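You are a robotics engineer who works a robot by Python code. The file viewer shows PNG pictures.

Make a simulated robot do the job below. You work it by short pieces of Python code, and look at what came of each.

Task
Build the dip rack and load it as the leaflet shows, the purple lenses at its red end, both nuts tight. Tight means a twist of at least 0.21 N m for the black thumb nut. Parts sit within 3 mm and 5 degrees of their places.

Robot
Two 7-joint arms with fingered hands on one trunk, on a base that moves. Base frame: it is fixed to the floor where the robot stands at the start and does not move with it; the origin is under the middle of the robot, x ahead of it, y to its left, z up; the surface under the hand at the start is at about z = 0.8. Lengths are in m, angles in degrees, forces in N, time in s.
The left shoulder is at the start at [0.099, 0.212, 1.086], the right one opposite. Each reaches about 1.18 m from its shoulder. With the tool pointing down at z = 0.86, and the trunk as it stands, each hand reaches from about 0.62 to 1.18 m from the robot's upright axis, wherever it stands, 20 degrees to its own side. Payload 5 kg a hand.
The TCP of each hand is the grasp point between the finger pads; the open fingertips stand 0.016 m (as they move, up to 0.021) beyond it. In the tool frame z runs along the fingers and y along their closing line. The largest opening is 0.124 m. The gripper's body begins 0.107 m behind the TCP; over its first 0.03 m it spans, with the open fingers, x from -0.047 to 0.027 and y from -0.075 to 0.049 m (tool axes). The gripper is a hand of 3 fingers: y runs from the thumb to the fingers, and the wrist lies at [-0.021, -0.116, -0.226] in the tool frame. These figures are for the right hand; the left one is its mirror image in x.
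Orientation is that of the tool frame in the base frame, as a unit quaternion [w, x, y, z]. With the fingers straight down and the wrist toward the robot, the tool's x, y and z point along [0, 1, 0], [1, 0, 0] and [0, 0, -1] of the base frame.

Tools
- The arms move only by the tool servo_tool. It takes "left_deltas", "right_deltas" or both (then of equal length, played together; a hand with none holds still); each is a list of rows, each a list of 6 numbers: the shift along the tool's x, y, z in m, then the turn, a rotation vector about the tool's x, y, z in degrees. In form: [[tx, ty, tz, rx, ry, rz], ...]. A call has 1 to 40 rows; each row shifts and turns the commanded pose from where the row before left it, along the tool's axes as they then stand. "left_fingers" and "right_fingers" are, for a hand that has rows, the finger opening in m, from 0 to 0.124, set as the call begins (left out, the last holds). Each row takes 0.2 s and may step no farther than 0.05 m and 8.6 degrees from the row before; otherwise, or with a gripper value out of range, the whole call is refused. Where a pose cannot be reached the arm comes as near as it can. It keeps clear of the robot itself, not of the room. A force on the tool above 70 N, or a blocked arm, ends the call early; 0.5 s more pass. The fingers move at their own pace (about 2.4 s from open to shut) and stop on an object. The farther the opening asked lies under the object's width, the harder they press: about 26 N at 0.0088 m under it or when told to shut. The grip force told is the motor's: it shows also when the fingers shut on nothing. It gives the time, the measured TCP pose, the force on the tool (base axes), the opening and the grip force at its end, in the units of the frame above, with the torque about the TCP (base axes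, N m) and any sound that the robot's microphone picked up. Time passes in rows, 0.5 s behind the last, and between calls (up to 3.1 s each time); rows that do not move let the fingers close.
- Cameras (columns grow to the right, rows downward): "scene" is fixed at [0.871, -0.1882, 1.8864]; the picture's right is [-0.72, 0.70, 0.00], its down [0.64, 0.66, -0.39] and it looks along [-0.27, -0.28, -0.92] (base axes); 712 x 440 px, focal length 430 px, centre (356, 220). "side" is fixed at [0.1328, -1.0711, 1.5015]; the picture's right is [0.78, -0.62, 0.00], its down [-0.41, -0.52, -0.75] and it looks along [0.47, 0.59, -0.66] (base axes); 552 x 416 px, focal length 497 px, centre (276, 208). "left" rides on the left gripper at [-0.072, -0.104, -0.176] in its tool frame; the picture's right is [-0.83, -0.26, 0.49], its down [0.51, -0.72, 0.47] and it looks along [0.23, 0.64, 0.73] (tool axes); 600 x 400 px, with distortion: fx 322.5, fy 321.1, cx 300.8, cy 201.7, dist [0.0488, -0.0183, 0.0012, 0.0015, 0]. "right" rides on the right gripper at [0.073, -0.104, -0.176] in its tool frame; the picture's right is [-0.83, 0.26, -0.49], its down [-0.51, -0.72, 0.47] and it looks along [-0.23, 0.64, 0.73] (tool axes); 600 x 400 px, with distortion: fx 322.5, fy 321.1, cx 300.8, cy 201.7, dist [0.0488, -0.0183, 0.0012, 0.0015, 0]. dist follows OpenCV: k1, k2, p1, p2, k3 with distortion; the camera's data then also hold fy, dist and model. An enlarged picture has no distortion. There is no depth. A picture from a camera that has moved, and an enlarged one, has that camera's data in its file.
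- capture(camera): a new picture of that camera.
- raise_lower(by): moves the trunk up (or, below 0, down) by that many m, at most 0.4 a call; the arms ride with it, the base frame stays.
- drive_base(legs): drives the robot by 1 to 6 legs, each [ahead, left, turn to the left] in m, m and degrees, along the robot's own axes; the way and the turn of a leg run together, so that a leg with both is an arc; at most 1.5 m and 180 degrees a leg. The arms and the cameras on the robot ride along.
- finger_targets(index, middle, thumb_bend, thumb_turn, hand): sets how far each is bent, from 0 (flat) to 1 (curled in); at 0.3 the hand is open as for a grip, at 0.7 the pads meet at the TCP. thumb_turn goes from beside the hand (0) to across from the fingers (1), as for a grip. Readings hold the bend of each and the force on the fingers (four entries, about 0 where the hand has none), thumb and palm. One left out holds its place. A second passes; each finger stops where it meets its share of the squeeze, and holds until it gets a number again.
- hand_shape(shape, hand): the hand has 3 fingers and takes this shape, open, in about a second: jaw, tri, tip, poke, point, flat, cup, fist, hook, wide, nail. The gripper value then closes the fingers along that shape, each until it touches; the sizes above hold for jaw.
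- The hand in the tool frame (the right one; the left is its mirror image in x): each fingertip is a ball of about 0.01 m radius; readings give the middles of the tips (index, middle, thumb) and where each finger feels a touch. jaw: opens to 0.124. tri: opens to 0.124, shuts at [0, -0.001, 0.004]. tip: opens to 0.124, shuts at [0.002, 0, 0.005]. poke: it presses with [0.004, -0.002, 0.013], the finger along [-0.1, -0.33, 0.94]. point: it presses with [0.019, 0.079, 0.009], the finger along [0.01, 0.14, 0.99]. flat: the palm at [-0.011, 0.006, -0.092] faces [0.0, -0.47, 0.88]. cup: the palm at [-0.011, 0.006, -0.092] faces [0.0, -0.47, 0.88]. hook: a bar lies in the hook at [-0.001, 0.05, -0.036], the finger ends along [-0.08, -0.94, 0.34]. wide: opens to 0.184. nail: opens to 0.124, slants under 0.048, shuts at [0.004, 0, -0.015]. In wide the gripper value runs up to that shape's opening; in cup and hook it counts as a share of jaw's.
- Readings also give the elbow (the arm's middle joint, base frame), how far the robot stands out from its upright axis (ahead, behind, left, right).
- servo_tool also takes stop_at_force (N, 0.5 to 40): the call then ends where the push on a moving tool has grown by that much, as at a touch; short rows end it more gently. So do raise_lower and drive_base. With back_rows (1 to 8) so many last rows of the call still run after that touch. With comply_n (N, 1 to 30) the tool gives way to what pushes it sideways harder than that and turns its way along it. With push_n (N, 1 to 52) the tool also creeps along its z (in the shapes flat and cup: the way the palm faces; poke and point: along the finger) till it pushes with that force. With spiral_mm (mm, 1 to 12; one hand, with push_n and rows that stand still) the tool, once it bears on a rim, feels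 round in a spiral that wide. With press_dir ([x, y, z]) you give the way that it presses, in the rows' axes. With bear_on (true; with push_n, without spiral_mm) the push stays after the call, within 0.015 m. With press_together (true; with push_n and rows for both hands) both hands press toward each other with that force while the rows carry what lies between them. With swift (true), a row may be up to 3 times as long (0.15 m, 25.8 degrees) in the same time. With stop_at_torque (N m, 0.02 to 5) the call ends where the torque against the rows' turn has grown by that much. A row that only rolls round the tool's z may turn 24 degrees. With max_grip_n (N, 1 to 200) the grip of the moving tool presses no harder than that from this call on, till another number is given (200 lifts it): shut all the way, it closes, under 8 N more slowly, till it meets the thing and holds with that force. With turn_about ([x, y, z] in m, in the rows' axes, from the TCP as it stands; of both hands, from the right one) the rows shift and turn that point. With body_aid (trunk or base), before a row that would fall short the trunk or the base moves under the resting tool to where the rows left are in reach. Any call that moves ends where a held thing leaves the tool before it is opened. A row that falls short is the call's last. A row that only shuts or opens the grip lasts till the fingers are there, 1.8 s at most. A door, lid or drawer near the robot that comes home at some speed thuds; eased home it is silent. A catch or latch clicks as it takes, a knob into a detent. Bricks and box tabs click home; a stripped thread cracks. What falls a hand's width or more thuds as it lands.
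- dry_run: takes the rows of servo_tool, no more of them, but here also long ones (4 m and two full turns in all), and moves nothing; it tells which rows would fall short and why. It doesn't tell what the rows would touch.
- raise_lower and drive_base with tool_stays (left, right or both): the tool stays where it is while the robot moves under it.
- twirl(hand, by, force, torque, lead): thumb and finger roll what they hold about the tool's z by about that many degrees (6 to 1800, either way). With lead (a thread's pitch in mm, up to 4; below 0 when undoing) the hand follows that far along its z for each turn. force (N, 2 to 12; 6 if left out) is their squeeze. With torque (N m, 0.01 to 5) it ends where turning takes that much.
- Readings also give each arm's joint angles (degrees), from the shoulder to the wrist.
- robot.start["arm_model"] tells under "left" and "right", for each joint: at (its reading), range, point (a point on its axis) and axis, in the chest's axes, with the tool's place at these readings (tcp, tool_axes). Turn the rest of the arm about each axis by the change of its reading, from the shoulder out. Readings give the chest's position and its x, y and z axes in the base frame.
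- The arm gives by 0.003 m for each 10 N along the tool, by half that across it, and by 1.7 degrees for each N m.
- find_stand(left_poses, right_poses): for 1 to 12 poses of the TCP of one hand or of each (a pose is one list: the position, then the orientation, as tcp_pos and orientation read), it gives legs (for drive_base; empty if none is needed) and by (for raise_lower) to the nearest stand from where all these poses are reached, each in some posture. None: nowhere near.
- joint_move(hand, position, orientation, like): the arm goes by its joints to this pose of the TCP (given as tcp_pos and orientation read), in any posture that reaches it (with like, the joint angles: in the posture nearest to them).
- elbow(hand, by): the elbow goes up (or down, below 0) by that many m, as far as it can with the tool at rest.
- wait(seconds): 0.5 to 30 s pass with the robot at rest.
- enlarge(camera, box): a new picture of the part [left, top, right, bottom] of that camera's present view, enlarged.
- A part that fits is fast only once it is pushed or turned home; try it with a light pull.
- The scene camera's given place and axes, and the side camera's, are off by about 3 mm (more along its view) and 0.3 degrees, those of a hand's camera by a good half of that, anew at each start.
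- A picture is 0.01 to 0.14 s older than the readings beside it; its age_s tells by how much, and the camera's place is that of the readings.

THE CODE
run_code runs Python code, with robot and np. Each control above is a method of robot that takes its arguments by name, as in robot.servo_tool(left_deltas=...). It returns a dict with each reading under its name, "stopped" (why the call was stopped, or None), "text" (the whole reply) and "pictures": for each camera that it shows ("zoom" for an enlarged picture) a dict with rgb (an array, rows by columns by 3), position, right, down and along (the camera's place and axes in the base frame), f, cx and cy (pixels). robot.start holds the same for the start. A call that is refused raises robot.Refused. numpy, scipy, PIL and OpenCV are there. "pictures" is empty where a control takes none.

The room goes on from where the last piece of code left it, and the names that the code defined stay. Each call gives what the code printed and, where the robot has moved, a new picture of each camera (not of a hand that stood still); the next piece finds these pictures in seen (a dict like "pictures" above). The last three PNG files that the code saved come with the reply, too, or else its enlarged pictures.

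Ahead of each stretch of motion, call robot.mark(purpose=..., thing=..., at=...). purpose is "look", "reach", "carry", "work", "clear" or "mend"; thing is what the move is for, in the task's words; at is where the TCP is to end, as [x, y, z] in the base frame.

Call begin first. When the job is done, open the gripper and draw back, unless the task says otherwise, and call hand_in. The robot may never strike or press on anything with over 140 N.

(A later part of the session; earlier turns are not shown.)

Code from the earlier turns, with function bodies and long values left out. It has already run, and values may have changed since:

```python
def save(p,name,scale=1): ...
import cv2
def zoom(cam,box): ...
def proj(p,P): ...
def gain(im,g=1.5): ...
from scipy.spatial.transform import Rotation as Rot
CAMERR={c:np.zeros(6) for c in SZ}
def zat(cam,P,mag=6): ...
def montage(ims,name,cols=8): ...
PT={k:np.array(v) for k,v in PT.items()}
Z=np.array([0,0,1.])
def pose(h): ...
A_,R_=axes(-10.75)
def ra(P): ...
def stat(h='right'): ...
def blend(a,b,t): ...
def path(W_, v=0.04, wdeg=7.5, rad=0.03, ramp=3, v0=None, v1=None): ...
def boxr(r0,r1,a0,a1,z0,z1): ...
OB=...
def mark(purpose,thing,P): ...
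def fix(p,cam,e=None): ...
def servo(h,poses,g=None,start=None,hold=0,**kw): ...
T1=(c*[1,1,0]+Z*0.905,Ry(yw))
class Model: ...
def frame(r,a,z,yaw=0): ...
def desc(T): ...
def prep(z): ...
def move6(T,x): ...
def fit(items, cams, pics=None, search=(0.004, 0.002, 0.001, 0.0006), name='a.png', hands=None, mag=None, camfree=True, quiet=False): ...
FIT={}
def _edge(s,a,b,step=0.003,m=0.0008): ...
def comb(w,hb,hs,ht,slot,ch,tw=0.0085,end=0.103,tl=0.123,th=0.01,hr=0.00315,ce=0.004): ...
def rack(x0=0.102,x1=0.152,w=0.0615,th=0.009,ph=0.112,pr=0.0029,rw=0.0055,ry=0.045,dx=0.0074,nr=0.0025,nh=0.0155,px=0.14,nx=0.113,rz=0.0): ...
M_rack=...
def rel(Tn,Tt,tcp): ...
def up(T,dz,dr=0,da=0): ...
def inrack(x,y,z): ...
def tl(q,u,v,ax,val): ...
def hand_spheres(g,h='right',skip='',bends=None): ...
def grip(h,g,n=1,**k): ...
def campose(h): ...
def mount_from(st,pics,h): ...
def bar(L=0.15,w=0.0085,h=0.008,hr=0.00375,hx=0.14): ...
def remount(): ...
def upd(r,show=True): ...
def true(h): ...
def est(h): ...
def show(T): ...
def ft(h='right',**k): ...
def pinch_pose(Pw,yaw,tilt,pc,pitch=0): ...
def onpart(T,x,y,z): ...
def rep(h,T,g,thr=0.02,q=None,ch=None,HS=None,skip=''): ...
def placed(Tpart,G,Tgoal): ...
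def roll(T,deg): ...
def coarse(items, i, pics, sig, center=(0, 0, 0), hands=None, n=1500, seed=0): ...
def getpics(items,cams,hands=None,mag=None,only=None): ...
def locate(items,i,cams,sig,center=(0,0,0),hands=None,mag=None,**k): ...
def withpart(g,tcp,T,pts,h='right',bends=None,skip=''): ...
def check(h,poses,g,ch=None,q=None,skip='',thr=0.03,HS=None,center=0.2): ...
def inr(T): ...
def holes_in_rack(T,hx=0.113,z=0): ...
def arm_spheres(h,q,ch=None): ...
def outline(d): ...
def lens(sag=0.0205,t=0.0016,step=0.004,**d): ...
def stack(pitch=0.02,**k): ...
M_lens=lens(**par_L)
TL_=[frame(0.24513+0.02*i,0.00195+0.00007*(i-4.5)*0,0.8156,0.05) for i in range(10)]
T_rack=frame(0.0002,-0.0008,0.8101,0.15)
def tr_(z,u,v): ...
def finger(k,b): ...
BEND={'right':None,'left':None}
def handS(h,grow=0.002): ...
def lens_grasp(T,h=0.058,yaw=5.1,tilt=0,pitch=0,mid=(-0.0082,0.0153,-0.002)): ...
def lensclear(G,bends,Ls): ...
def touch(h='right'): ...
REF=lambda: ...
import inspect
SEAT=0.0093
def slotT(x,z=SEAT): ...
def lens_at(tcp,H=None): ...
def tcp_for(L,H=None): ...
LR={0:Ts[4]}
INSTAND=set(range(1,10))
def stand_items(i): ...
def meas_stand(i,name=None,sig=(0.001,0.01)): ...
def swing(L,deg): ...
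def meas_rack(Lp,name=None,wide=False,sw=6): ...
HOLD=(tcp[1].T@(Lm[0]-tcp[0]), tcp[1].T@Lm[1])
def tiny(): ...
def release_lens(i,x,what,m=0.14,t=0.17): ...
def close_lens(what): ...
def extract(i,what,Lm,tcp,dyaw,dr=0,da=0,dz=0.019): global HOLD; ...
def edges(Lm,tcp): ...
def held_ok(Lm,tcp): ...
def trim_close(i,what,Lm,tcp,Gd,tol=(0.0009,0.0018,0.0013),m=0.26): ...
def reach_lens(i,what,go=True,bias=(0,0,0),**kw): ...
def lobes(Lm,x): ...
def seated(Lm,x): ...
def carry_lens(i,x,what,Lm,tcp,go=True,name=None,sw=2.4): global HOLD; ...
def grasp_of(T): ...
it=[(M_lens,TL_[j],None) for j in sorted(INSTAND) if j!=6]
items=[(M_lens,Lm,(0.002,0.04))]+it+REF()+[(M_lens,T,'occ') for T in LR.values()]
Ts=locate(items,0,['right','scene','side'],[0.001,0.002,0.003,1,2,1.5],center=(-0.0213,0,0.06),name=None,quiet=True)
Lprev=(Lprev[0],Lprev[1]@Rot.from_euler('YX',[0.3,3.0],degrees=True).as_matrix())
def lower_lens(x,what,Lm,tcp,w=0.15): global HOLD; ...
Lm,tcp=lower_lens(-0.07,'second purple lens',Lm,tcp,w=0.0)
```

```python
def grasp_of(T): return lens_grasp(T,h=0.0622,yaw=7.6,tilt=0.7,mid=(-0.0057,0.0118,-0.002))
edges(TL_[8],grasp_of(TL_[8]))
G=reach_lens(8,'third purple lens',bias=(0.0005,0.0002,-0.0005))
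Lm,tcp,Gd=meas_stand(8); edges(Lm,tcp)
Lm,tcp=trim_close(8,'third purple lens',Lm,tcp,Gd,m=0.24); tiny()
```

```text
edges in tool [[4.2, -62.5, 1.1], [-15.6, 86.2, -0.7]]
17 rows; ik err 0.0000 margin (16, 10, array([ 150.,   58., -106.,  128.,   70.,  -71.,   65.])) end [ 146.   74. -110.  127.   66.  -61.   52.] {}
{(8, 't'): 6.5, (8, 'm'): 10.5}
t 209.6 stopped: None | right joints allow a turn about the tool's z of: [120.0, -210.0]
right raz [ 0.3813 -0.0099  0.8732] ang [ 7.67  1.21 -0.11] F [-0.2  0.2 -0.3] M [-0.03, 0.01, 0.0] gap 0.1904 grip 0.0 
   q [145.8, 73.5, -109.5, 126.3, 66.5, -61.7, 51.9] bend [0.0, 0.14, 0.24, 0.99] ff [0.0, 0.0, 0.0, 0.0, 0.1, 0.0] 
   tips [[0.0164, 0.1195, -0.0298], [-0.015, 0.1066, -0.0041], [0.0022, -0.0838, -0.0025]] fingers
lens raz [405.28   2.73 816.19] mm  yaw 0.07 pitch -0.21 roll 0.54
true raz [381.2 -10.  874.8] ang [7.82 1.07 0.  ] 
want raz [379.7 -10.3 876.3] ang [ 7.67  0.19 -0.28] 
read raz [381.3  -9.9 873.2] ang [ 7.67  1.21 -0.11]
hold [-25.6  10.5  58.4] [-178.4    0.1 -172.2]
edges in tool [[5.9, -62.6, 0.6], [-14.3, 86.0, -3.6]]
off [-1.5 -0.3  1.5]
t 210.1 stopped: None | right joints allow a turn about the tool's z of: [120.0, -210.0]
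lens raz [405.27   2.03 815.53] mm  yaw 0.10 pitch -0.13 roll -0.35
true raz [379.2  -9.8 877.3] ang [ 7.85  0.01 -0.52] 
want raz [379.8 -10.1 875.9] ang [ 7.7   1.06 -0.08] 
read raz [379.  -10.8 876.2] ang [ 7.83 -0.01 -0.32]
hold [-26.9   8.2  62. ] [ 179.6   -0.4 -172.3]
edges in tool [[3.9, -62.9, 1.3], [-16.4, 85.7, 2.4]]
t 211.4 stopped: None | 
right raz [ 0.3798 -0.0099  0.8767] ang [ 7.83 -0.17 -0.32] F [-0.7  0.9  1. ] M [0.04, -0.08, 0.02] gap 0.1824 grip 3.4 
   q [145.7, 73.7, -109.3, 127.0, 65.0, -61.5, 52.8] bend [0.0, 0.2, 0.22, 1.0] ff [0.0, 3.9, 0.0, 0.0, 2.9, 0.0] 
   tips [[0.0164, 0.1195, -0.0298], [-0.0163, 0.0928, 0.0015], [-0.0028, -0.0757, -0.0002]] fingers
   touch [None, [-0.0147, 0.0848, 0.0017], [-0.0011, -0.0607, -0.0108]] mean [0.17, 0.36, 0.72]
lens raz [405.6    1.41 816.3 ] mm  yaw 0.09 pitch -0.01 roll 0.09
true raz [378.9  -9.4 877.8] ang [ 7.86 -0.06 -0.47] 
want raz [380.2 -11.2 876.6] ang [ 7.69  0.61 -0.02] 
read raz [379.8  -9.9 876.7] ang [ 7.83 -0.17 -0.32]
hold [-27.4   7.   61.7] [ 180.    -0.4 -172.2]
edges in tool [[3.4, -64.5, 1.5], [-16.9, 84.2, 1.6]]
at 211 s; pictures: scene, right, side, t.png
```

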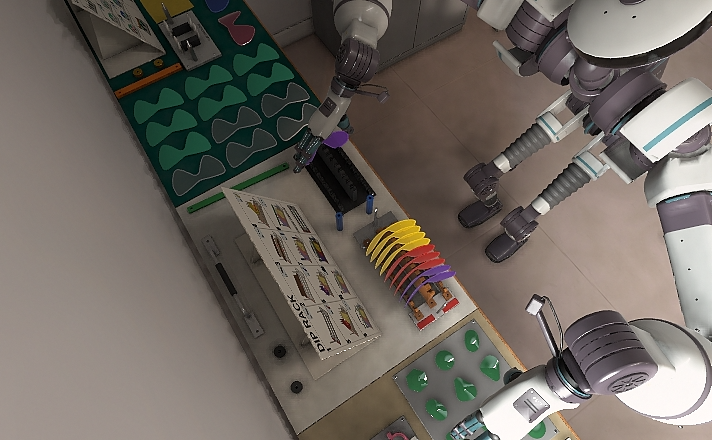

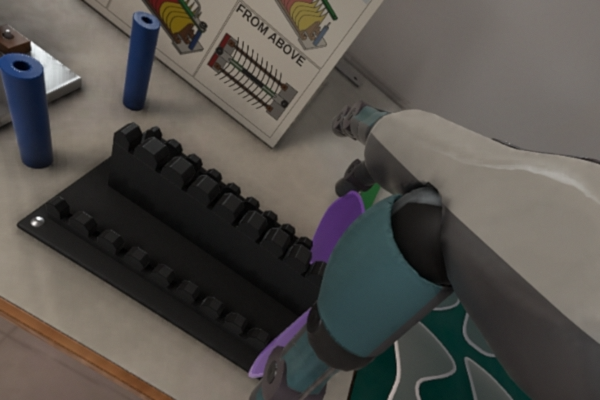

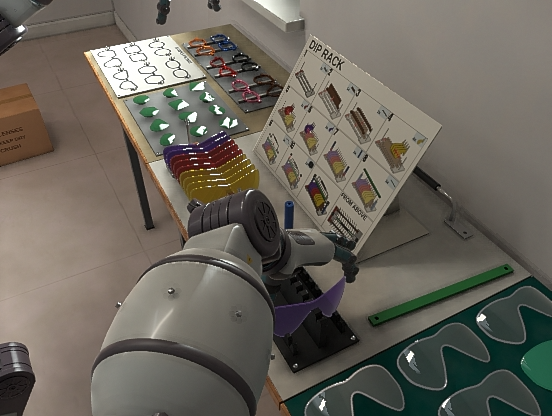

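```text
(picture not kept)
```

```python
ft(thumb_bend=0.30,thumb_turn=0.99); stat(); touch()
Lm,tcp,Gd=meas_stand(8,None,(0.002,0.02)); edges(Lm,tcp); tiny()
```

```text
t 212.4 stopped: None | 
right raz [ 0.3803 -0.01    0.8765] ang [ 7.83 -0.   -0.16] F [-0.1  0.7  1.1] M [-0.01, -0.05, 0.01] gap 0.1824 grip 3.1 
   q [145.8, 73.7, -109.3, 126.9, 65.2, -61.4, 52.5] bend [0.0, 0.2, 0.2, 1.0] ff [0.1, 3.9, 0.0, 0.1, 3.2, 0.0] 
   tips [[0.0164, 0.1195, -0.0298], [-0.016, 0.0918, 0.002], [0.0034, -0.0762, 0.0016]] fingers
   touch [None, [-0.0159, 0.0839, 0.0016], [0.0052, -0.0621, -0.0068]] mean [0.96, -0.37, 1.74]
lens raz [405.07   0.02 816.4 ] mm  yaw -1.69 pitch -0.30 roll -0.01
true raz [379.8  -9.7 877.6] ang [ 7.98  0.01 -0.4 ] 
want raz [379.  -11.7 876.6] ang [ 5.91  0.75 -0.3 ] 
read raz [380.3 -10.  876.5] ang [ 7.83 -0.   -0.16]
hold [-25.9   6.1  61.4] [ 179.9   -0.1 -170.3]
edges in tool [[7.5, -64.2, 1.3], [-17.7, 83.7, 1.4]]
at 212 s; pictures: scene, side, t.png
```

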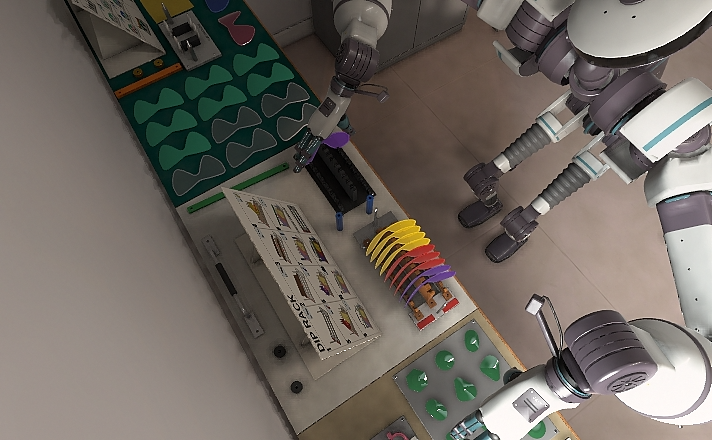

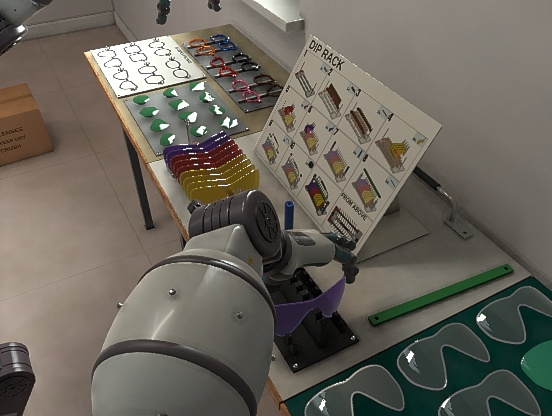

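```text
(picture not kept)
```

```python
Lm,tcp=extract(8,'third purple lens',Lm,tcp,1.6,dr=0.001,da=0.0022); edges(Lm,tcp)
if held_ok(Lm,tcp): Lm,tcp=carry_lens(8,-0.09,'third purple lens',Lm,tcp,sw=3.0); edges(Lm,tcp)
tiny()
```

```text
t 213.9 stopped: None | right joints allow a turn about the tool's z of: [120.0, -210.0]
right raz [ 0.3807 -0.0086  0.8952] ang [ 9.13 -0.09 -0.4 ] F [-0.2 -0.2  0.2] M [0.01, 0.03, -0.04] gap 0.1824 grip 4.1 
   q [148.0, 73.8, -109.5, 126.3, 68.1, -61.6, 49.7] bend [0.0, 0.21, 0.2, 1.0] ff [0.0, 3.5, 0.1, 0.1, 3.1, 0.1] 
   tips [[0.0164, 0.1195, -0.0298], [-0.016, 0.0918, 0.002], [0.0034, -0.0762, 0.0016]] fingers
   touch [None, [-0.0156, 0.0838, 0.0015], [0.0045, -0.0624, -0.0089]] mean None
coarse raz [399.43   0.85 831.27] mm  yaw -0.88 pitch 4.67 roll -0.36
lens raz [399.48   1.18 831.64] mm  yaw -0.71 pitch 4.79 roll -0.36 
held raz [405.61   2.06 833.55] mm  yaw -0.37 pitch -0.24 roll -0.06
hold [-19.7   6.3  63.2] [ 179.6   -5.1 -170. ]
edges in tool [[8.8, -64.5, 1.1], [-17.2, 83.3, 2.1]]
20 rows; ik err 0.0001 margin (14, 4, array([ 156.,   69., -105.,  125.,   77.,  -72.,   48.])) end [ 147.    8. -105.  107.   70.  -79.   90.] {'tall': (6, 'part', 19), 'near': (8, 'part', 19), 'far': (9, 'part', 19)}
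t 218.3 stopped: None | right joints allow a turn about the tool's z of: [120.0, -230.0]
right raz [-0.1137 -0.0101  0.9073] ang [10.28  0.94 -7.46] F [-0.4  0.3 -0.6] M [-0.01, 0.0, 0.0] gap 0.1823 grip 3.7 
   q [141.5, 9.4, -99.3, 106.6, 66.1, -84.4, 87.3] bend [0.0, 0.21, 0.2, 1.0] ff [0.0, 3.4, 0.0, 0.0, 3.2, 0.0] 
   tips [[0.0164, 0.1195, -0.0298], [-0.016, 0.0918, 0.002], [0.0034, -0.0762, 0.0016]] fingers
   touch [None, [-0.014, 0.0833, 0.0022], [0.0049, -0.0619, -0.0091]] mean None
coarse raz [-89.45  -0.11 846.44] mm  yaw -0.13 pitch -0.44 roll -0.56
fit  rack xyz [-90.85   1.6   36.29] yaw -0.39 pitch 0.18 roll -0.61 {'right': 86, 'scene': 23, 'side': 0} res 0.12
hold rack xyz [-90.84   1.61  36.61] yaw 0.05 pitch 0.46 roll 0.12
true raz [-114.1   -9.6  908. ] ang [10.15  0.85 -7.63] read raz [-113.7  -10.1  907.3] ang [10.28  0.94 -7.46]
edges in tool [[9.4, -63.4, 0.5], [-17.4, 84.1, 3.5]]
at 218 s; pictures: scene, right, side, t.png
```

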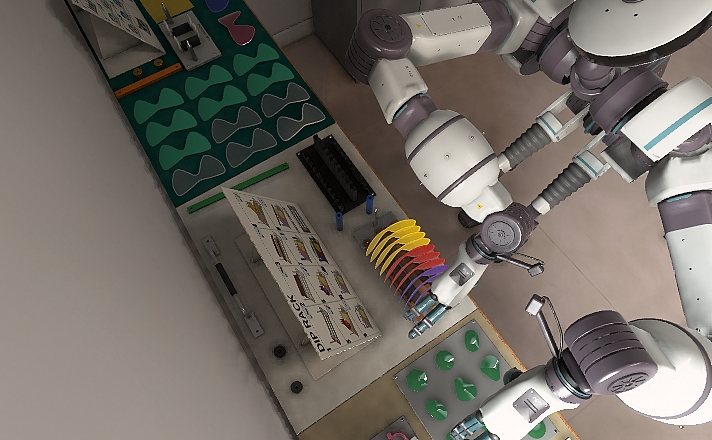

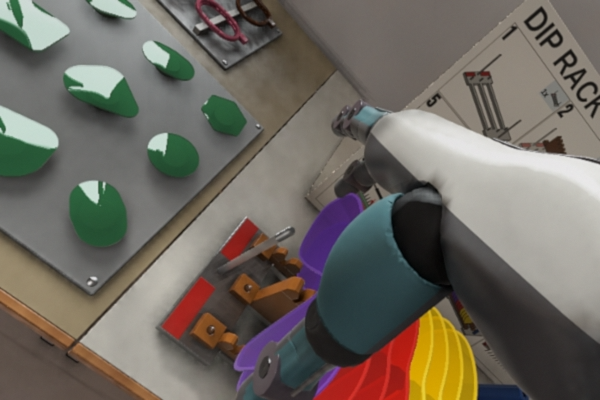

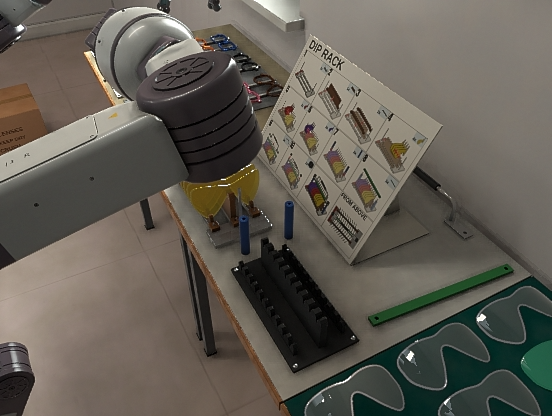

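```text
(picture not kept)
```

```python
Lm,tcp=lower_lens(-0.09,'third purple lens',Lm,tcp,w=0.2); edges(Lm,tcp)
if seated(Lm,-0.09): release_lens(8,-0.09,'third purple lens',0.14,0.18)
tiny()
```

```text
t 219.8 stopped: None | right joints allow a turn about the tool's z of: [110.0, -230.0]
right raz [-0.1131 -0.0116  0.8806] ang [10.3   0.62 -7.95] F [-1.3 -0.   1.3] M [0.03, 0.02, 0.01] gap 0.1823 grip 3.5 
   q [140.1, 8.9, -101.2, 107.3, 63.7, -83.7, 89.2] bend [0.0, 0.21, 0.19, 1.0] ff [0.0, 3.4, 0.0, 0.0, 3.4, 0.0] 
   tips [[0.0164, 0.1195, -0.0298], [-0.016, 0.0918, 0.002], [0.0034, -0.0762, 0.0016]] fingers
   touch [None, [-0.0149, 0.0839, 0.0016], [0.0046, -0.0622, -0.0107]] mean None
fit  rack xyz [-90.42  -1.08  10.72] yaw -0.36 pitch 0.34 roll -0.21 {'right': 69, 'scene': 23, 'side': 0} res 0.15
hold rack xyz [-90.04  -0.99  10.82] yaw -0.27 pitch 0.17 roll -0.13
true raz [-113.4  -12.6  882.4] ang [10.17  0.53 -7.75] read raz [-113.1  -11.6  880.6] ang [10.3   0.62 -7.95]
edges in tool [[9.6, -63.5, 0.5], [-17.3, 84.0, 3.3]]
seated True
t 221.0 stopped: None | 
right raz [-0.1131 -0.0116  0.8809] ang [10.3   0.62 -7.95] F [ 0.2 -0.1 -1.2] M [0.0, -0.01, -0.01] gap 0.1898 grip 0.0 
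   q [140.1, 8.9, -101.2, 107.3, 63.7, -83.7, 89.2] bend [0.0, 0.14, 0.26, 0.97] ff [0.0, 0.0, 0.0, 0.0, 0.0, 0.1] 
   tips [[0.0164, 0.1195, -0.0298], [-0.0157, 0.1062, -0.0042], [0.0014, -0.0838, -0.002]] fingers
fit  rack xyz [-90.61  -0.64  10.05] yaw -0.40 pitch 0.38 roll 0.55 {'right': 68, 'scene': 21, 'side': 0} res 0.20
hold rack xyz [-90.07  -0.82  10.24] yaw -0.26 pitch 0.18 roll -0.09
true raz [-113.4  -12.5  881.8] ang [10.18  0.49 -7.75] read raz [-113.1  -11.6  880.9] ang [10.3   0.62 -7.95]
at 221 s; pictures: scene, right, side, t.png
```

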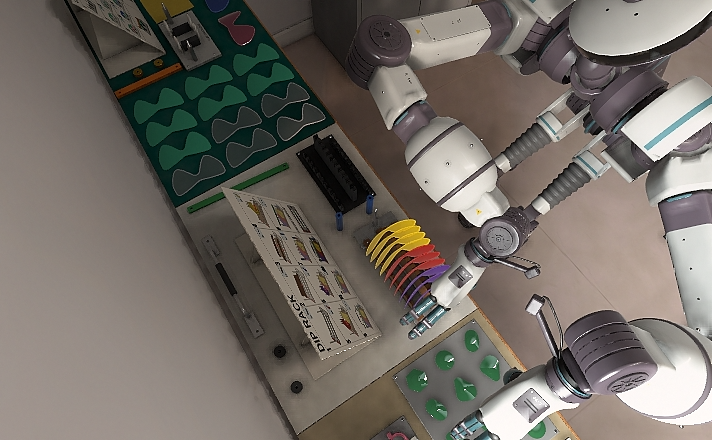

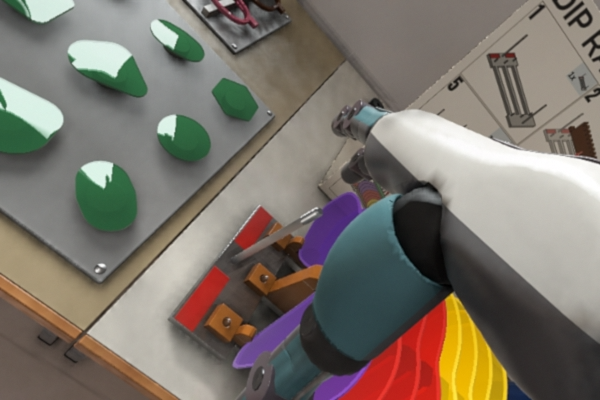

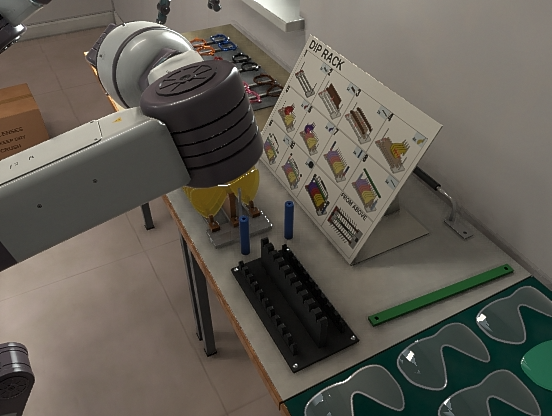

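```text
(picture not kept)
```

```python
print({k:(ra(v)*1000).round(1) for k,v in PT.items()})
```

```text
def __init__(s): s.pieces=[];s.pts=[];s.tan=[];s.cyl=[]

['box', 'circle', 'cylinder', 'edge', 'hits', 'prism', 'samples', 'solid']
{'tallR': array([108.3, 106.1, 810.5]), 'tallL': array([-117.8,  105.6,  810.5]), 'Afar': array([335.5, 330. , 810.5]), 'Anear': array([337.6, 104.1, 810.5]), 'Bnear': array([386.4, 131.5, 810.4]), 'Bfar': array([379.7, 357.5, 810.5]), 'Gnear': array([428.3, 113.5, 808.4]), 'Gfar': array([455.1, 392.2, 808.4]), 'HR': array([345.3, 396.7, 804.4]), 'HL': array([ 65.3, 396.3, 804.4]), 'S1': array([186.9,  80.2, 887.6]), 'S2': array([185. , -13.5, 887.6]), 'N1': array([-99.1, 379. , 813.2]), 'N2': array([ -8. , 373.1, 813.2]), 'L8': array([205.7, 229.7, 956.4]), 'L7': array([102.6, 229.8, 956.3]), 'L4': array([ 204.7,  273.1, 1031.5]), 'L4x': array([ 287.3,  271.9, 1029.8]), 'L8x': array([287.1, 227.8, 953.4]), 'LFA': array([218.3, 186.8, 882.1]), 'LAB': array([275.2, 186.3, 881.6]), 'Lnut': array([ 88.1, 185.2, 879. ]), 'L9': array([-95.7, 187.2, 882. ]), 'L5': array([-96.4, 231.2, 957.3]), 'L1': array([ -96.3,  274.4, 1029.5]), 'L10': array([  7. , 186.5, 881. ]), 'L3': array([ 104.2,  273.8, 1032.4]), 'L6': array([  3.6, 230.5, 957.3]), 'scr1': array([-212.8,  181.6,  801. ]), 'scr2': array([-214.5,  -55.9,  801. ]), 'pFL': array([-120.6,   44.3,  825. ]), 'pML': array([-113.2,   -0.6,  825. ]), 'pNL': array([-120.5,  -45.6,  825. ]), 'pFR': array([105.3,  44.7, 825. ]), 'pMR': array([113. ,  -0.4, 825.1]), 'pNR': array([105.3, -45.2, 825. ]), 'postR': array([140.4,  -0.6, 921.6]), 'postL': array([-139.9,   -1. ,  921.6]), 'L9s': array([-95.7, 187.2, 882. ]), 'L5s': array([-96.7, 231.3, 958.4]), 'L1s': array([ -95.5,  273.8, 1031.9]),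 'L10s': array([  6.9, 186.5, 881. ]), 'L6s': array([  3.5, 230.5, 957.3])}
at 221 s; pictures: none, as the robot has not moved
```

```python
HS_=0.0870
M_sp=Model(); M_sp.cylinder((0,0,0),(0,0,HS_),0.009,n=20); M_sp.circle((0,0,HS_),0.009,28); M_sp.circle((0,0,HS_),0.0034,14); M_sp.circle((0,0,0),0.009,28)
T_S1=frame(0.1868,0.080,0.8006); T_S2=frame(0.185,-0.0135,0.8006)
pr=((0.002,0.002,0.001),(0.003,0.003,0.0001))
items=[(M_sp,T_S1,pr),(M_sp,T_S2,pr),(M_rack,T_rack,None)]
Ts=fit(items,['scene','side'],search=(0.003,0.0015,0.0008),name='a.png')
T_S1,T_S2=Ts[0],Ts[1]
```

```text
{('scene', 0): (98, 0.13), ('scene', 1): (99, 0.13), ('scene', 2): (207, 0.41), ('side', 0): (96, 0.2), ('side', 1): (99, 0.16), ('side', 2): (184, 0.24)}
item 0 raz [186.88  80.23 800.69] mm  yaw 0.00 pitch -0.04 roll -0.04 sd [0.14 0.15 0.16] [0.11 0.11 0.01]
item 1 raz [185.   -13.59 800.79] mm  yaw 0.00 pitch -0.03 roll -0.03 sd [0.14 0.15 0.14] [0.11 0.11 0.01]
at 221 s; pictures: a.png
```

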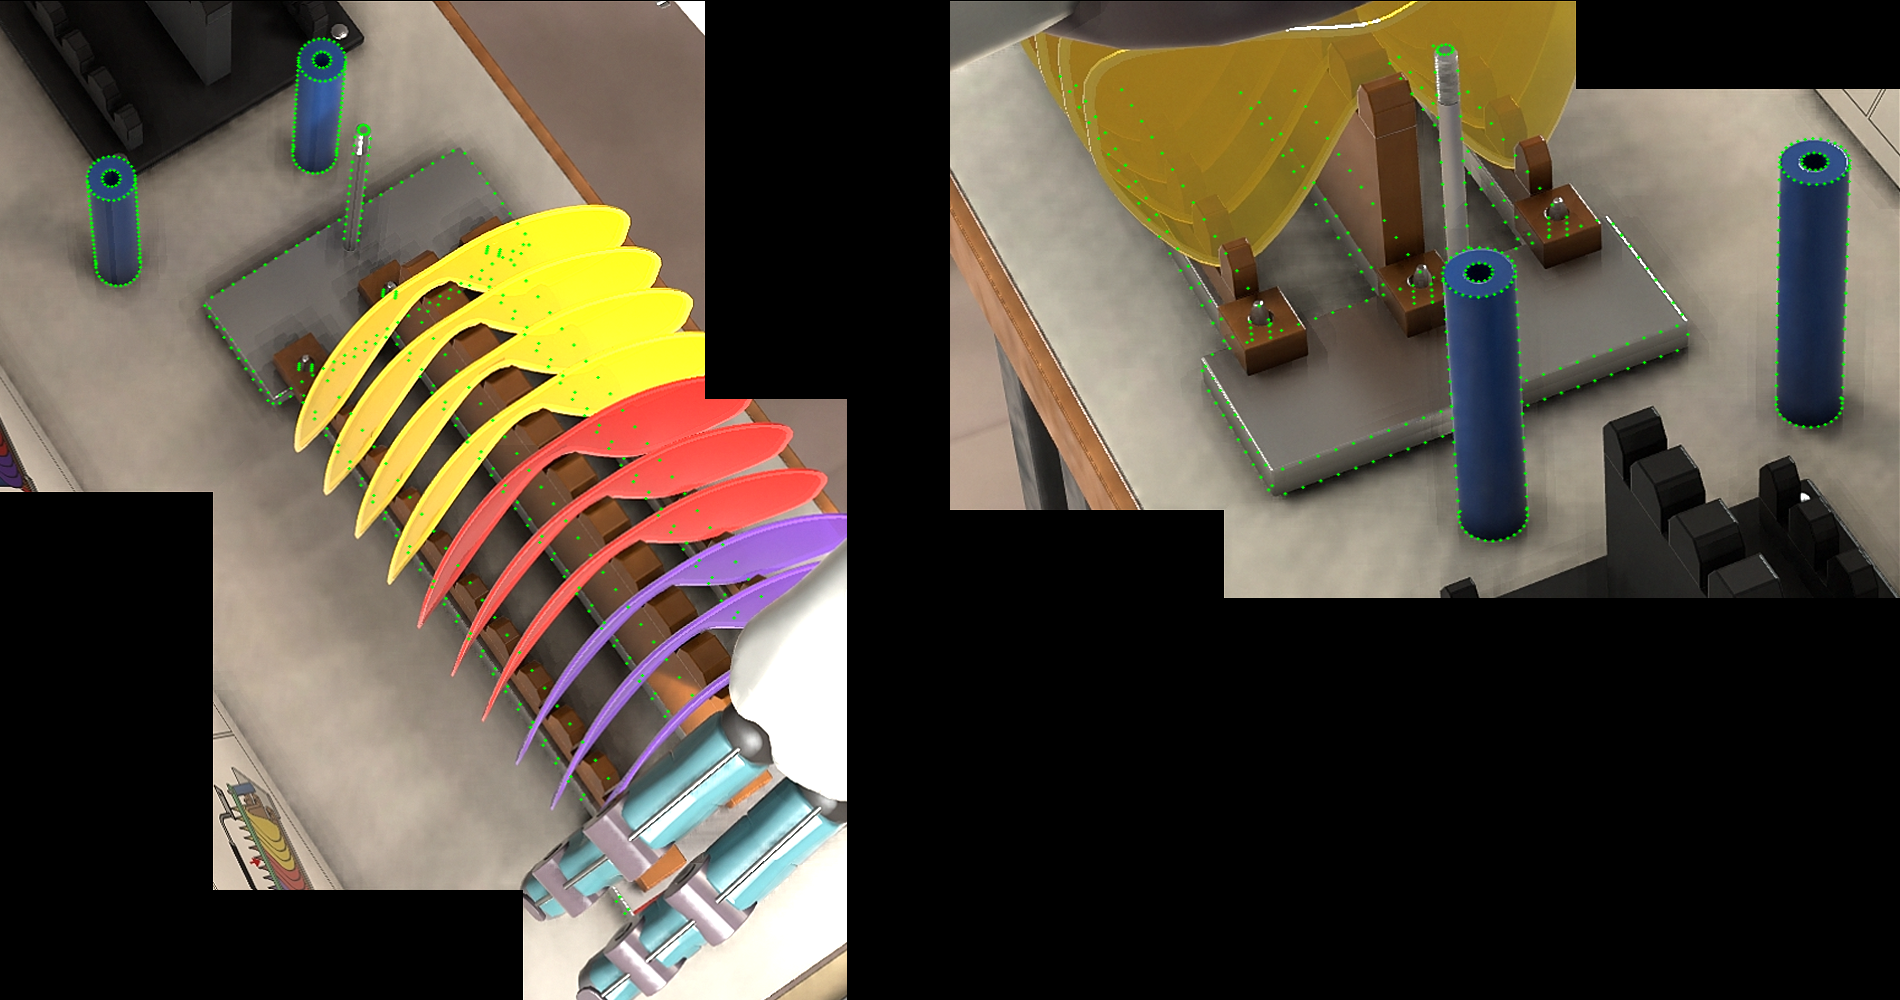

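```python
OB['lenses']=boxr(-0.113,0.092,-0.078,0.078,0.81,0.9015) if len(inspect.signature(boxr).parameters)>=6 else None
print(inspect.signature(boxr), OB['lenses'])
OB['stand']=boxr(0.222,0.445,-0.058,0.062,0.80,0.877)
tcp=true('right')
PS=np.array([0,0.001,0.004])
G=pinch_pose(onpart(T_S1,0,0,HS_-0.019),4,-5,PS); print(show(G))
T1=(up(tcp,0.962-tcp[0][2],0.02)[0],blend(tcp,G,0.3)[1])
ps1=path([tcp,up(tcp,0.04),T1],v=0.03,rad=0.02,ramp=1)
OB2=OB.pop('lenses'); check('right',ps1,0.1,HS=hand_spheres(0.1,bends=BEND['right']),center=0); OB['lenses']=OB2
w={}
for P in ps1:
    for k,v in lensclear(P,BEND['right'],LR).items(): w[k]=min(w.get(k,99),float(v[0]))
print(w)
ps2=path([T1,up(G,0.962-G[0][2]),G],v=0.04,rad=0.04,ramp=2,v1=3)
gs=[max(0.04,0.124-0.0105*k) for k in range(len(ps2))]
check('right',ps2,gs,center=0)
```

```text
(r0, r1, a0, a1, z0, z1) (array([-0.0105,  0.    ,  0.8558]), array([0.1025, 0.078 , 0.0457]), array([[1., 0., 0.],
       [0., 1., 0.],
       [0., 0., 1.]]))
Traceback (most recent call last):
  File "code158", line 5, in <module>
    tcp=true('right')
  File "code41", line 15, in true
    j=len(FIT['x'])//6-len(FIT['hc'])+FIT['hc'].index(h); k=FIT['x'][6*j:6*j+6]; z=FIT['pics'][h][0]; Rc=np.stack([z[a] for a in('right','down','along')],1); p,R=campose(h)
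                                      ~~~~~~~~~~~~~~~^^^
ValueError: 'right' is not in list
at 221 s; pictures: none, as the robot has not moved
```

```python
def LENS(): return [(M_lens,T,'occ') for T in LR.values()]
def here(extra=(),cams=('right',)):
    fit(REF()+LENS()+list(extra),list(cams),search=(0.002,0.001,0.0006),name=None,quiet=True); t=true('right'); print('true',show(t),'read',show(pose('right'))); return t
tcp=here()
PS=np.array([0,0.001,0.004])
G=pinch_pose(onpart(T_S1,0,0,HS_-0.019),4,-5,PS); print(show(G))
T1=(up(tcp,0.962-tcp[0][2],0.02)[0],blend(tcp,G,0.3)[1])
ps1=path([tcp,up(tcp,0.04),T1],v=0.03,rad=0.02,ramp=1)
OB2=OB.pop('lenses'); check('right',ps1,0.1,HS=hand_spheres(0.1,bends=BEND['right']),center=0); OB['lenses']=OB2
w={}
for P in ps1:
    for k,v in lensclear(P,BEND['right'],LR).items(): w[k]=min(w.get(k,99),float(v[0]))
print(w)
ps2=path([T1,up(G,0.962-G[0][2]),G],v=0.04,rad=0.04,ramp=2,v1=3)
gs=[max(0.04,0.124-0.0105*k) for k in range(len(ps2))]
check('right',ps2,gs,center=0); tiny()
```

```text
true raz [-113.4  -12.4  881.8] ang [10.19  0.48 -7.75] read raz [-113.1  -11.6  880.9] ang [10.3   0.62 -7.95]
raz [186.9  78.9 872.6] ang [ 4. -5.  0.]
4 rows; ik err 0.0000 margin (25, 3, array([145.,  13., -96., 110.,  68., -86.,  89.])) end [145.  13. -96. 110.  68. -86.  89.] {}
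{}
12 rows; ik err 0.0000 margin (25, 0, array([145.,  14., -97., 111.,  68., -85.,  88.])) end [ 137.   47. -103.  119.   53.  -68.   78.] {'postR': (30, 't', 6), 'S1': (9, 'i', 10), 'S2': (27, 't', 11), 'stand': (20, 't', 11)}
at 221 s; pictures: t.png
```

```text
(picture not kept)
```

```python
mark('clear','third purple lens',T1[0]); servo('right',ps1,start=tcp)
mark('reach','first blue spacer',G[0]); upd(robot.hand_shape(shape='tri',hand='right')); BEND['right']=None; stat()
servo('right',ps2,g=0.036,start=T1,max_grip_n=10); stat()
pr=((0.002,0.002,0.001),(0.003,0.003,0.0001))
items=[(M_sp,T_S1,pr),(M_sp,T_S2,None)]+REF()+LENS()
Ts=fit(items,['right','scene','side'],search=(0.002,0.001,0.0006),name=None,quiet=True); tcp=true('right')
print(desc(Ts[0])); print('true',show(tcp),'want',show(G))
print('axis in tool',((onpart(Ts[0],0,0,HS_-0.019)-tcp[0])@tcp[1]*1000).round(1))
save(zoom('right',[200,130,440,330]),'a.png',1)
```

```text
t 222.3 stopped: None | right joints allow a turn about the tool's z of: [120.0, -230.0]
t 223.2 stopped: None | 
right raz [-0.0933 -0.0124  0.9619] ang [ 8.38 -1.18 -6.06] F [-0.9  0.1 -0.1] M [0.01, -0.01, 0.01] gap 0.124 grip 0.0 
   q [145.5, 12.7, -96.8, 109.5, 68.5, -85.9, 88.3] bend [0.29, 0.29, 0.27, 0.98] ff [0.1, 0.0, 0.0, 0.0, 0.1, 0.0] 
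   tips [[0.0122, 0.0734, 0.0036], [-0.0136, 0.0734, 0.0047], [0.0005, -0.0729, 0.002]] tri
t 226.0 stopped: None | right joints allow a turn about the tool's z of: [110.0, -230.0]
right raz [0.1866 0.0797 0.8741] ang [ 4.2  -4.82 -0.62] F [-0.2 -0.1 -0.2] M [0.03, -0.01, 0.01] gap 0.035 grip 0.1 
   q [137.4, 46.7, -103.3, 118.4, 53.3, -68.7, 76.9] bend [0.58, 0.59, 0.59, 1.0] ff [0.0, 0.0, 0.0, 0.0, 0.1, 0.0] 
   tips [[0.0126, 0.0278, 0.0045], [-0.0126, 0.0269, 0.0038], [0.0008, -0.0292, 0.0031]] tri
raz [187.26  80.06 799.68] mm  yaw 0.00 pitch -0.11 roll -0.04
true raz [186.6  78.6 875. ] ang [ 4.21 -4.7  -0.71] want raz [186.9  78.9 872.6] ang [ 4. -5.  0.]
axis in tool [-0.6  0.9  7.4]
at 226 s; pictures: scene, right, side, a.png
```

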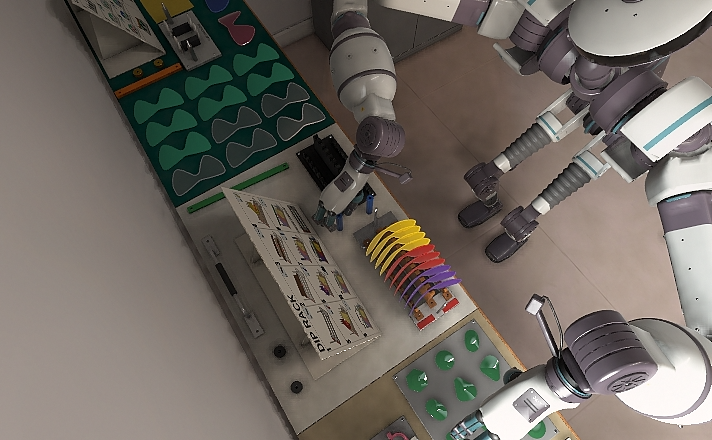

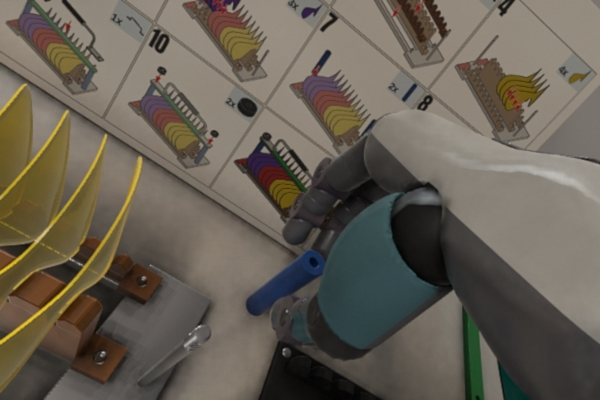

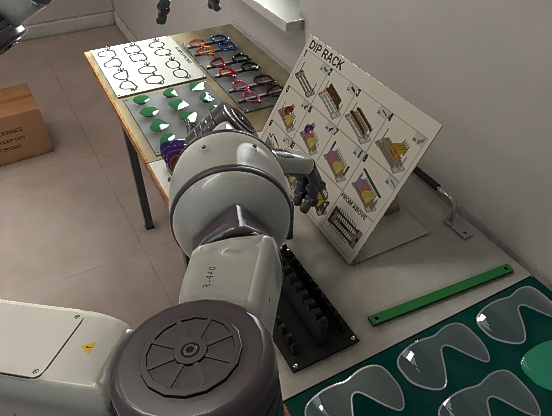

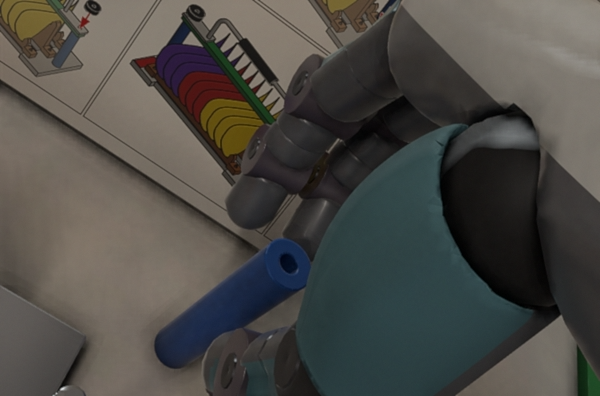

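```python
grip('right',0.0); stat(); touch()
def meas_sp(T,extra=(),sig=(0.002,0.002,0.002,4,4,0),cams=('right','scene','side'),name=None,center=(0,0,0.07),prz=0.002):
    items=[(M_sp,T,((0.003,0.003,prz),(0.08,0.08,0.0001)))]+list(extra)+REF()+LENS()
    Ts=locate(items,0,list(cams),list(sig),center=center,name=name,quiet=True,mag={'right':4}); tcp=true('right'); S=Ts[0]
    n={c:(sum(len(m[2]) for m in FIT['meas'] if m[0]==c and m[1]==0)) for c in cams}; res=np.concatenate([r for m,r in zip(FIT['meas'],FIT['rs']) if m[1]==0])
    print(desc(S),n,'res %.2f'%np.median(np.abs(res)*0.2)); print('top in tool',((onpart(S,0,0,HS_)-tcp[0])@tcp[1]*1000).round(1),'axis',(S[1][:,2]@tcp[1]).round(3),'true',show(tcp))
    return S,tcp
Sm,tcp=meas_sp(T_S1,[(M_sp,T_S2,None)],name='a.png')
```

```text
t 227.5 stopped: None | right joints allow a turn about the tool's z of: [110.0, -230.0]
right raz [0.1864 0.0795 0.8744] ang [ 4.2  -4.82 -0.62] F [-0.1 -0.1  1. ] M [-0.02, 0.02, 0.02] gap 0.0052 grip 7.0 
   q [137.4, 46.7, -103.3, 118.4, 53.3, -68.7, 76.9] bend [0.68, 0.67, 0.67, 1.0] ff [2.6, 1.5, 0.1, 0.1, 3.5, 0.0] 
   tips [[0.0126, 0.0102, 0.0061], [-0.012, 0.0138, 0.0056], [0.0002, -0.0153, 0.0042]] tri
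   touch [[0.0067, 0.0047, 0.0049], [-0.0065, 0.0066, 0.0041], [-0.0002, -0.0069, 0.0048]] mean [0.03, -0.07, 0.03]
coarse raz [185.87  80.72 799.03] mm  yaw 0.01 pitch 1.56 roll 0.77
raz [185.83  80.77 799.44] mm  yaw 0.01 pitch 1.67 roll 0.58 {'right': 69, 'scene': 57, 'side': 0} res 0.09
top in tool [ -2.4   2.1 -11.4] axis [-0.041  0.069 -0.997] true raz [186.2  78.5 874.9] ang [ 4.15 -4.68 -0.7 ]
at 228 s; pictures: scene, right, side, a.png
```

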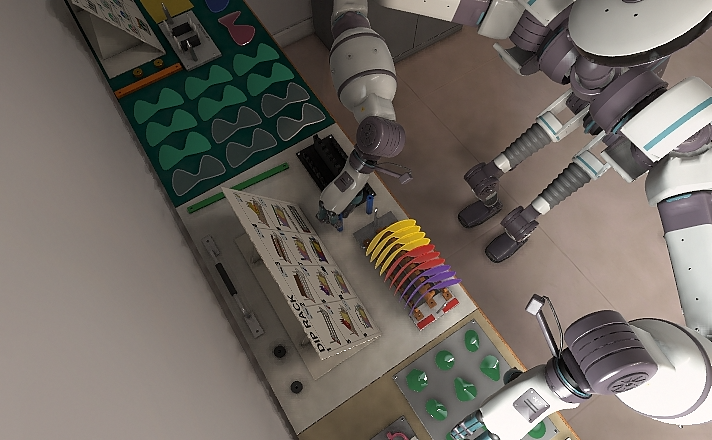

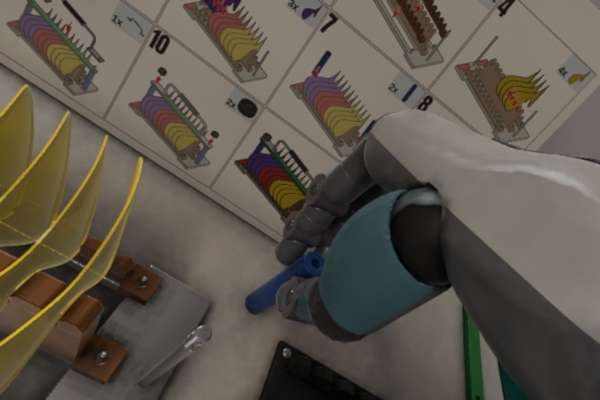

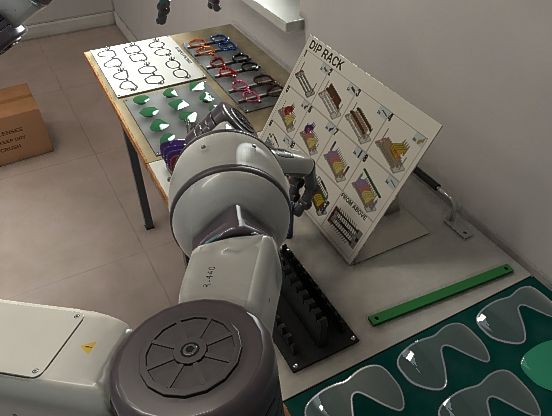

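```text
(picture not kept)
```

```python
POST={'L':inrack(-0.14,0,0.1114)[0],'R':inrack(0.14,0,0.1114)[0]}
print({k:(ra(v)*1000).round(1) for k,v in POST.items()})
def hold_of(T,tcp): return (tcp[1].T@(T[0]-tcp[0]), tcp[1].T@T[1])
def upright_at(P): return (P,frame(0,0,0,0)[1])
HOLD=hold_of(Sm,tcp)
G=tcp_for(upright_at(POST['L']+Z*0.008))
ztop=0.937+0.0755
W_=[tcp,up(tcp,0.928-0.8),up(G,0.008),G]
ps=path(W_,v=0.04,rad=[0.035,0.008],ramp=2,v1=3)
SPp=[(0,0,z,0.009) for z in np.linspace(0.005,0.08,8)]
OB.pop('S1',None)
check('right',ps,0.012,HS=withpart(0.012,tcp,Sm,SPp),center=0)
print([ (ra(lens_at(P)[0])*1000).round(0).tolist() for P in ps])
```

```text
{'L': array([-139.8,   -1.2,  921.5]), 'R': array([140.2,  -0.4, 921.5])}
14 rows; ik err 0.0001 margin (22, 12, array([148.,   8., -94., 104.,  70., -87.,  92.])) end [148.   8. -95. 104.  69. -87.  93.] {'table': (9, 'part', 0), 'postL': (5, 'part', 13), 'stand': (25, 't', 0), 'lenses': (26, 'part', 6)}
[[186.0, 81.0, 813.0], [186.0, 81.0, 839.0], [186.0, 81.0, 879.0], [178.0, 79.0, 917.0], [143.0, 70.0, 929.0], [105.0, 60.0, 930.0], [66.0, 51.0, 931.0], [28.0, 41.0, 932.0], [-11.0, 31.0, 934.0], [-49.0, 22.0, 935.0], [-88.0, 12.0, 936.0], [-117.0, 5.0, 937.0], [-136.0, -0.0, 937.0], [-140.0, -1.0, 930.0]]
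at 228 s; pictures: none, as the robot has not moved
```

```python
mark('carry','first blue spacer',G[0]-Z*0.119); r=servo('right',ps,start=tcp); stat(); touch()
Sm,tcp=meas_sp(lens_at(G),name='a.png',sig=(0.002,0.002,0.002,4,4,0))
print('bottom - post tip',((ra(Sm[0])-ra(POST['L']))*1000).round(2))
```

```text
t 230.8 stopped: None | right joints allow a turn about the tool's z of: [90.0, -210.0]
right raz [-0.1393 -0.0025  1.0065] ang [ 4.09 -4.25 -1.94] F [-0.2  0.3 -0.7] M [0.02, 0.0, 0.01] gap 0.0044 grip 10.4 
   q [148.0, 8.3, -95.0, 104.5, 69.2, -86.3, 93.2] bend [0.69, 0.68, 0.68, 1.0] ff [6.3, 5.3, 0.0, 0.0, 9.3, 0.0] 
   tips [[0.0128, 0.0088, 0.0048], [-0.0135, 0.0136, 0.0038], [0.0005, -0.0141, 0.004]] tri
   touch [[0.0067, 0.0058, 0.0045], [-0.0078, 0.0082, 0.0037], [0.0008, -0.0064, 0.0033]] mean None
coarse raz [-133.71    5.6   925.23] mm  yaw -0.00 pitch -1.10 roll 0.19
raz [-134.01    4.76  925.84] mm  yaw -0.00 pitch -1.12 roll 0.22 {'right': 67, 'scene': 4, 'side': 0} res 0.11
top in tool [-4.3  7.3 -6.8] axis [-0.015  0.073 -0.997] true raz [-139.3   -2.6 1005.3] ang [ 4.19 -4.31 -1.98]
bottom - post tip [5.79 5.93 4.34]
at 231 s; pictures: scene, right, side, a.png
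```

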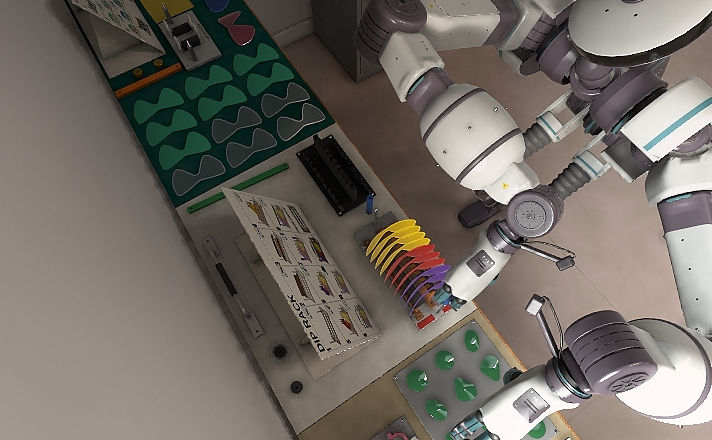

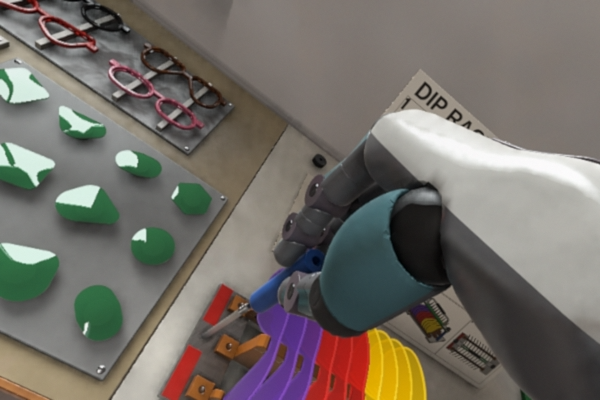

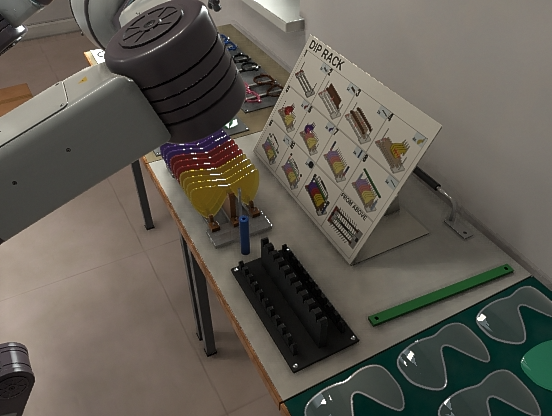

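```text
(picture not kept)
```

```python
ZG=0.071
M_sp2=Model(); M_sp2.cylinder((0,0,-ZG),(0,0,HS_-ZG),0.009,n=30); M_sp2.circle((0,0,HS_-ZG),0.009,36); M_sp2.circle((0,0,HS_-ZG),0.0034,14); M_sp2.circle((0,0,-ZG),0.009,44)
def fit_sp(S0,tcp,anchor,sig=0.0004,cams=('right',),name=None,extra=()):
    C=(tcp[0]+tcp[1]@np.array(anchor),S0[1])
    items=[(M_sp2,C,(sig,(0.08,0.08,0.0001)))]+list(extra)+REF()+LENS()
    Ts=fit(items,list(cams),search=(0.002,0.001,0.0006),name=name,quiet=True,mag={'right':5}); tcp=true('right'); C=Ts[0]; S=(onpart(C,0,0,-ZG),C[1])
    n={c:(sum(len(m[2]) for m in FIT['meas'] if m[0]==c and m[1]==0)) for c in cams}; res=np.concatenate([r for m,r in zip(FIT['meas'],FIT['rs']) if m[1]==0])
    print(desc(S),n,'res %.2f'%np.median(np.abs(res)*0.2),'grip pt in tool',((C[0]-tcp[0])@tcp[1]*1000).round(1)); return S,tcp
Sm,tcp=fit_sp(Sm,tcp,(-0.0013,0.0014,0.0046))
print('bottom - post tip',((ra(Sm[0])-ra(POST['L']))*1000).round(2))
def draw_sp(cam,S,P,mag=6,half=110,sc=4):
    p=zat(cam,P,mag); q=fix(p,cam,(CAMERR[cam] if cam not in FIT.get('hc',[]) else None))
    if cam in FIT.get('Q',{}): q=dict(p,**{k:FIT['Q'][cam][k] for k in('position','right','down','along')})
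    im=cv2.resize(gain(p['rgb'],1.4),None,fx=sc,fy=sc,interpolation=cv2.INTER_CUBIC)
    Pm,_=M_sp.samples(S[1].T@(q['position']-S[0]))
    for X in S[0]+Pm@S[1].T:
        u,v=proj(q,X); cv2.circle(im,(int(u*sc),int(v*sc)),1,(0,255,0),-1)
    for k in POST:
        for t in np.arange(12)*np.pi/6:
            u,v=proj(q,POST[k]+0.002*(R_*np.cos(t)+A_*np.sin(t))); cv2.circle(im,(int(u*sc),int(v*sc)),1,(255,0,0),-1)
    u,v=(np.array(proj(q,P))*sc).astype(int); h=half*sc; return im[max(0,v-h):v+h,max(0,u-h):u+h]
montage([draw_sp('scene',Sm,POST['L']+Z*0.04),draw_sp('right',Sm,POST['L']+Z*0.03,5,130,3)],'a.png',2)
```

```text
raz [-136.96   -0.77  930.44] mm  yaw 0.01 pitch -0.63 roll -0.58 {'right': 82} res 0.08 grip pt in tool [-1.8  2.5  4.1]
bottom - post tip [2.84 0.39 8.94]
at 231 s; pictures: a.png
```

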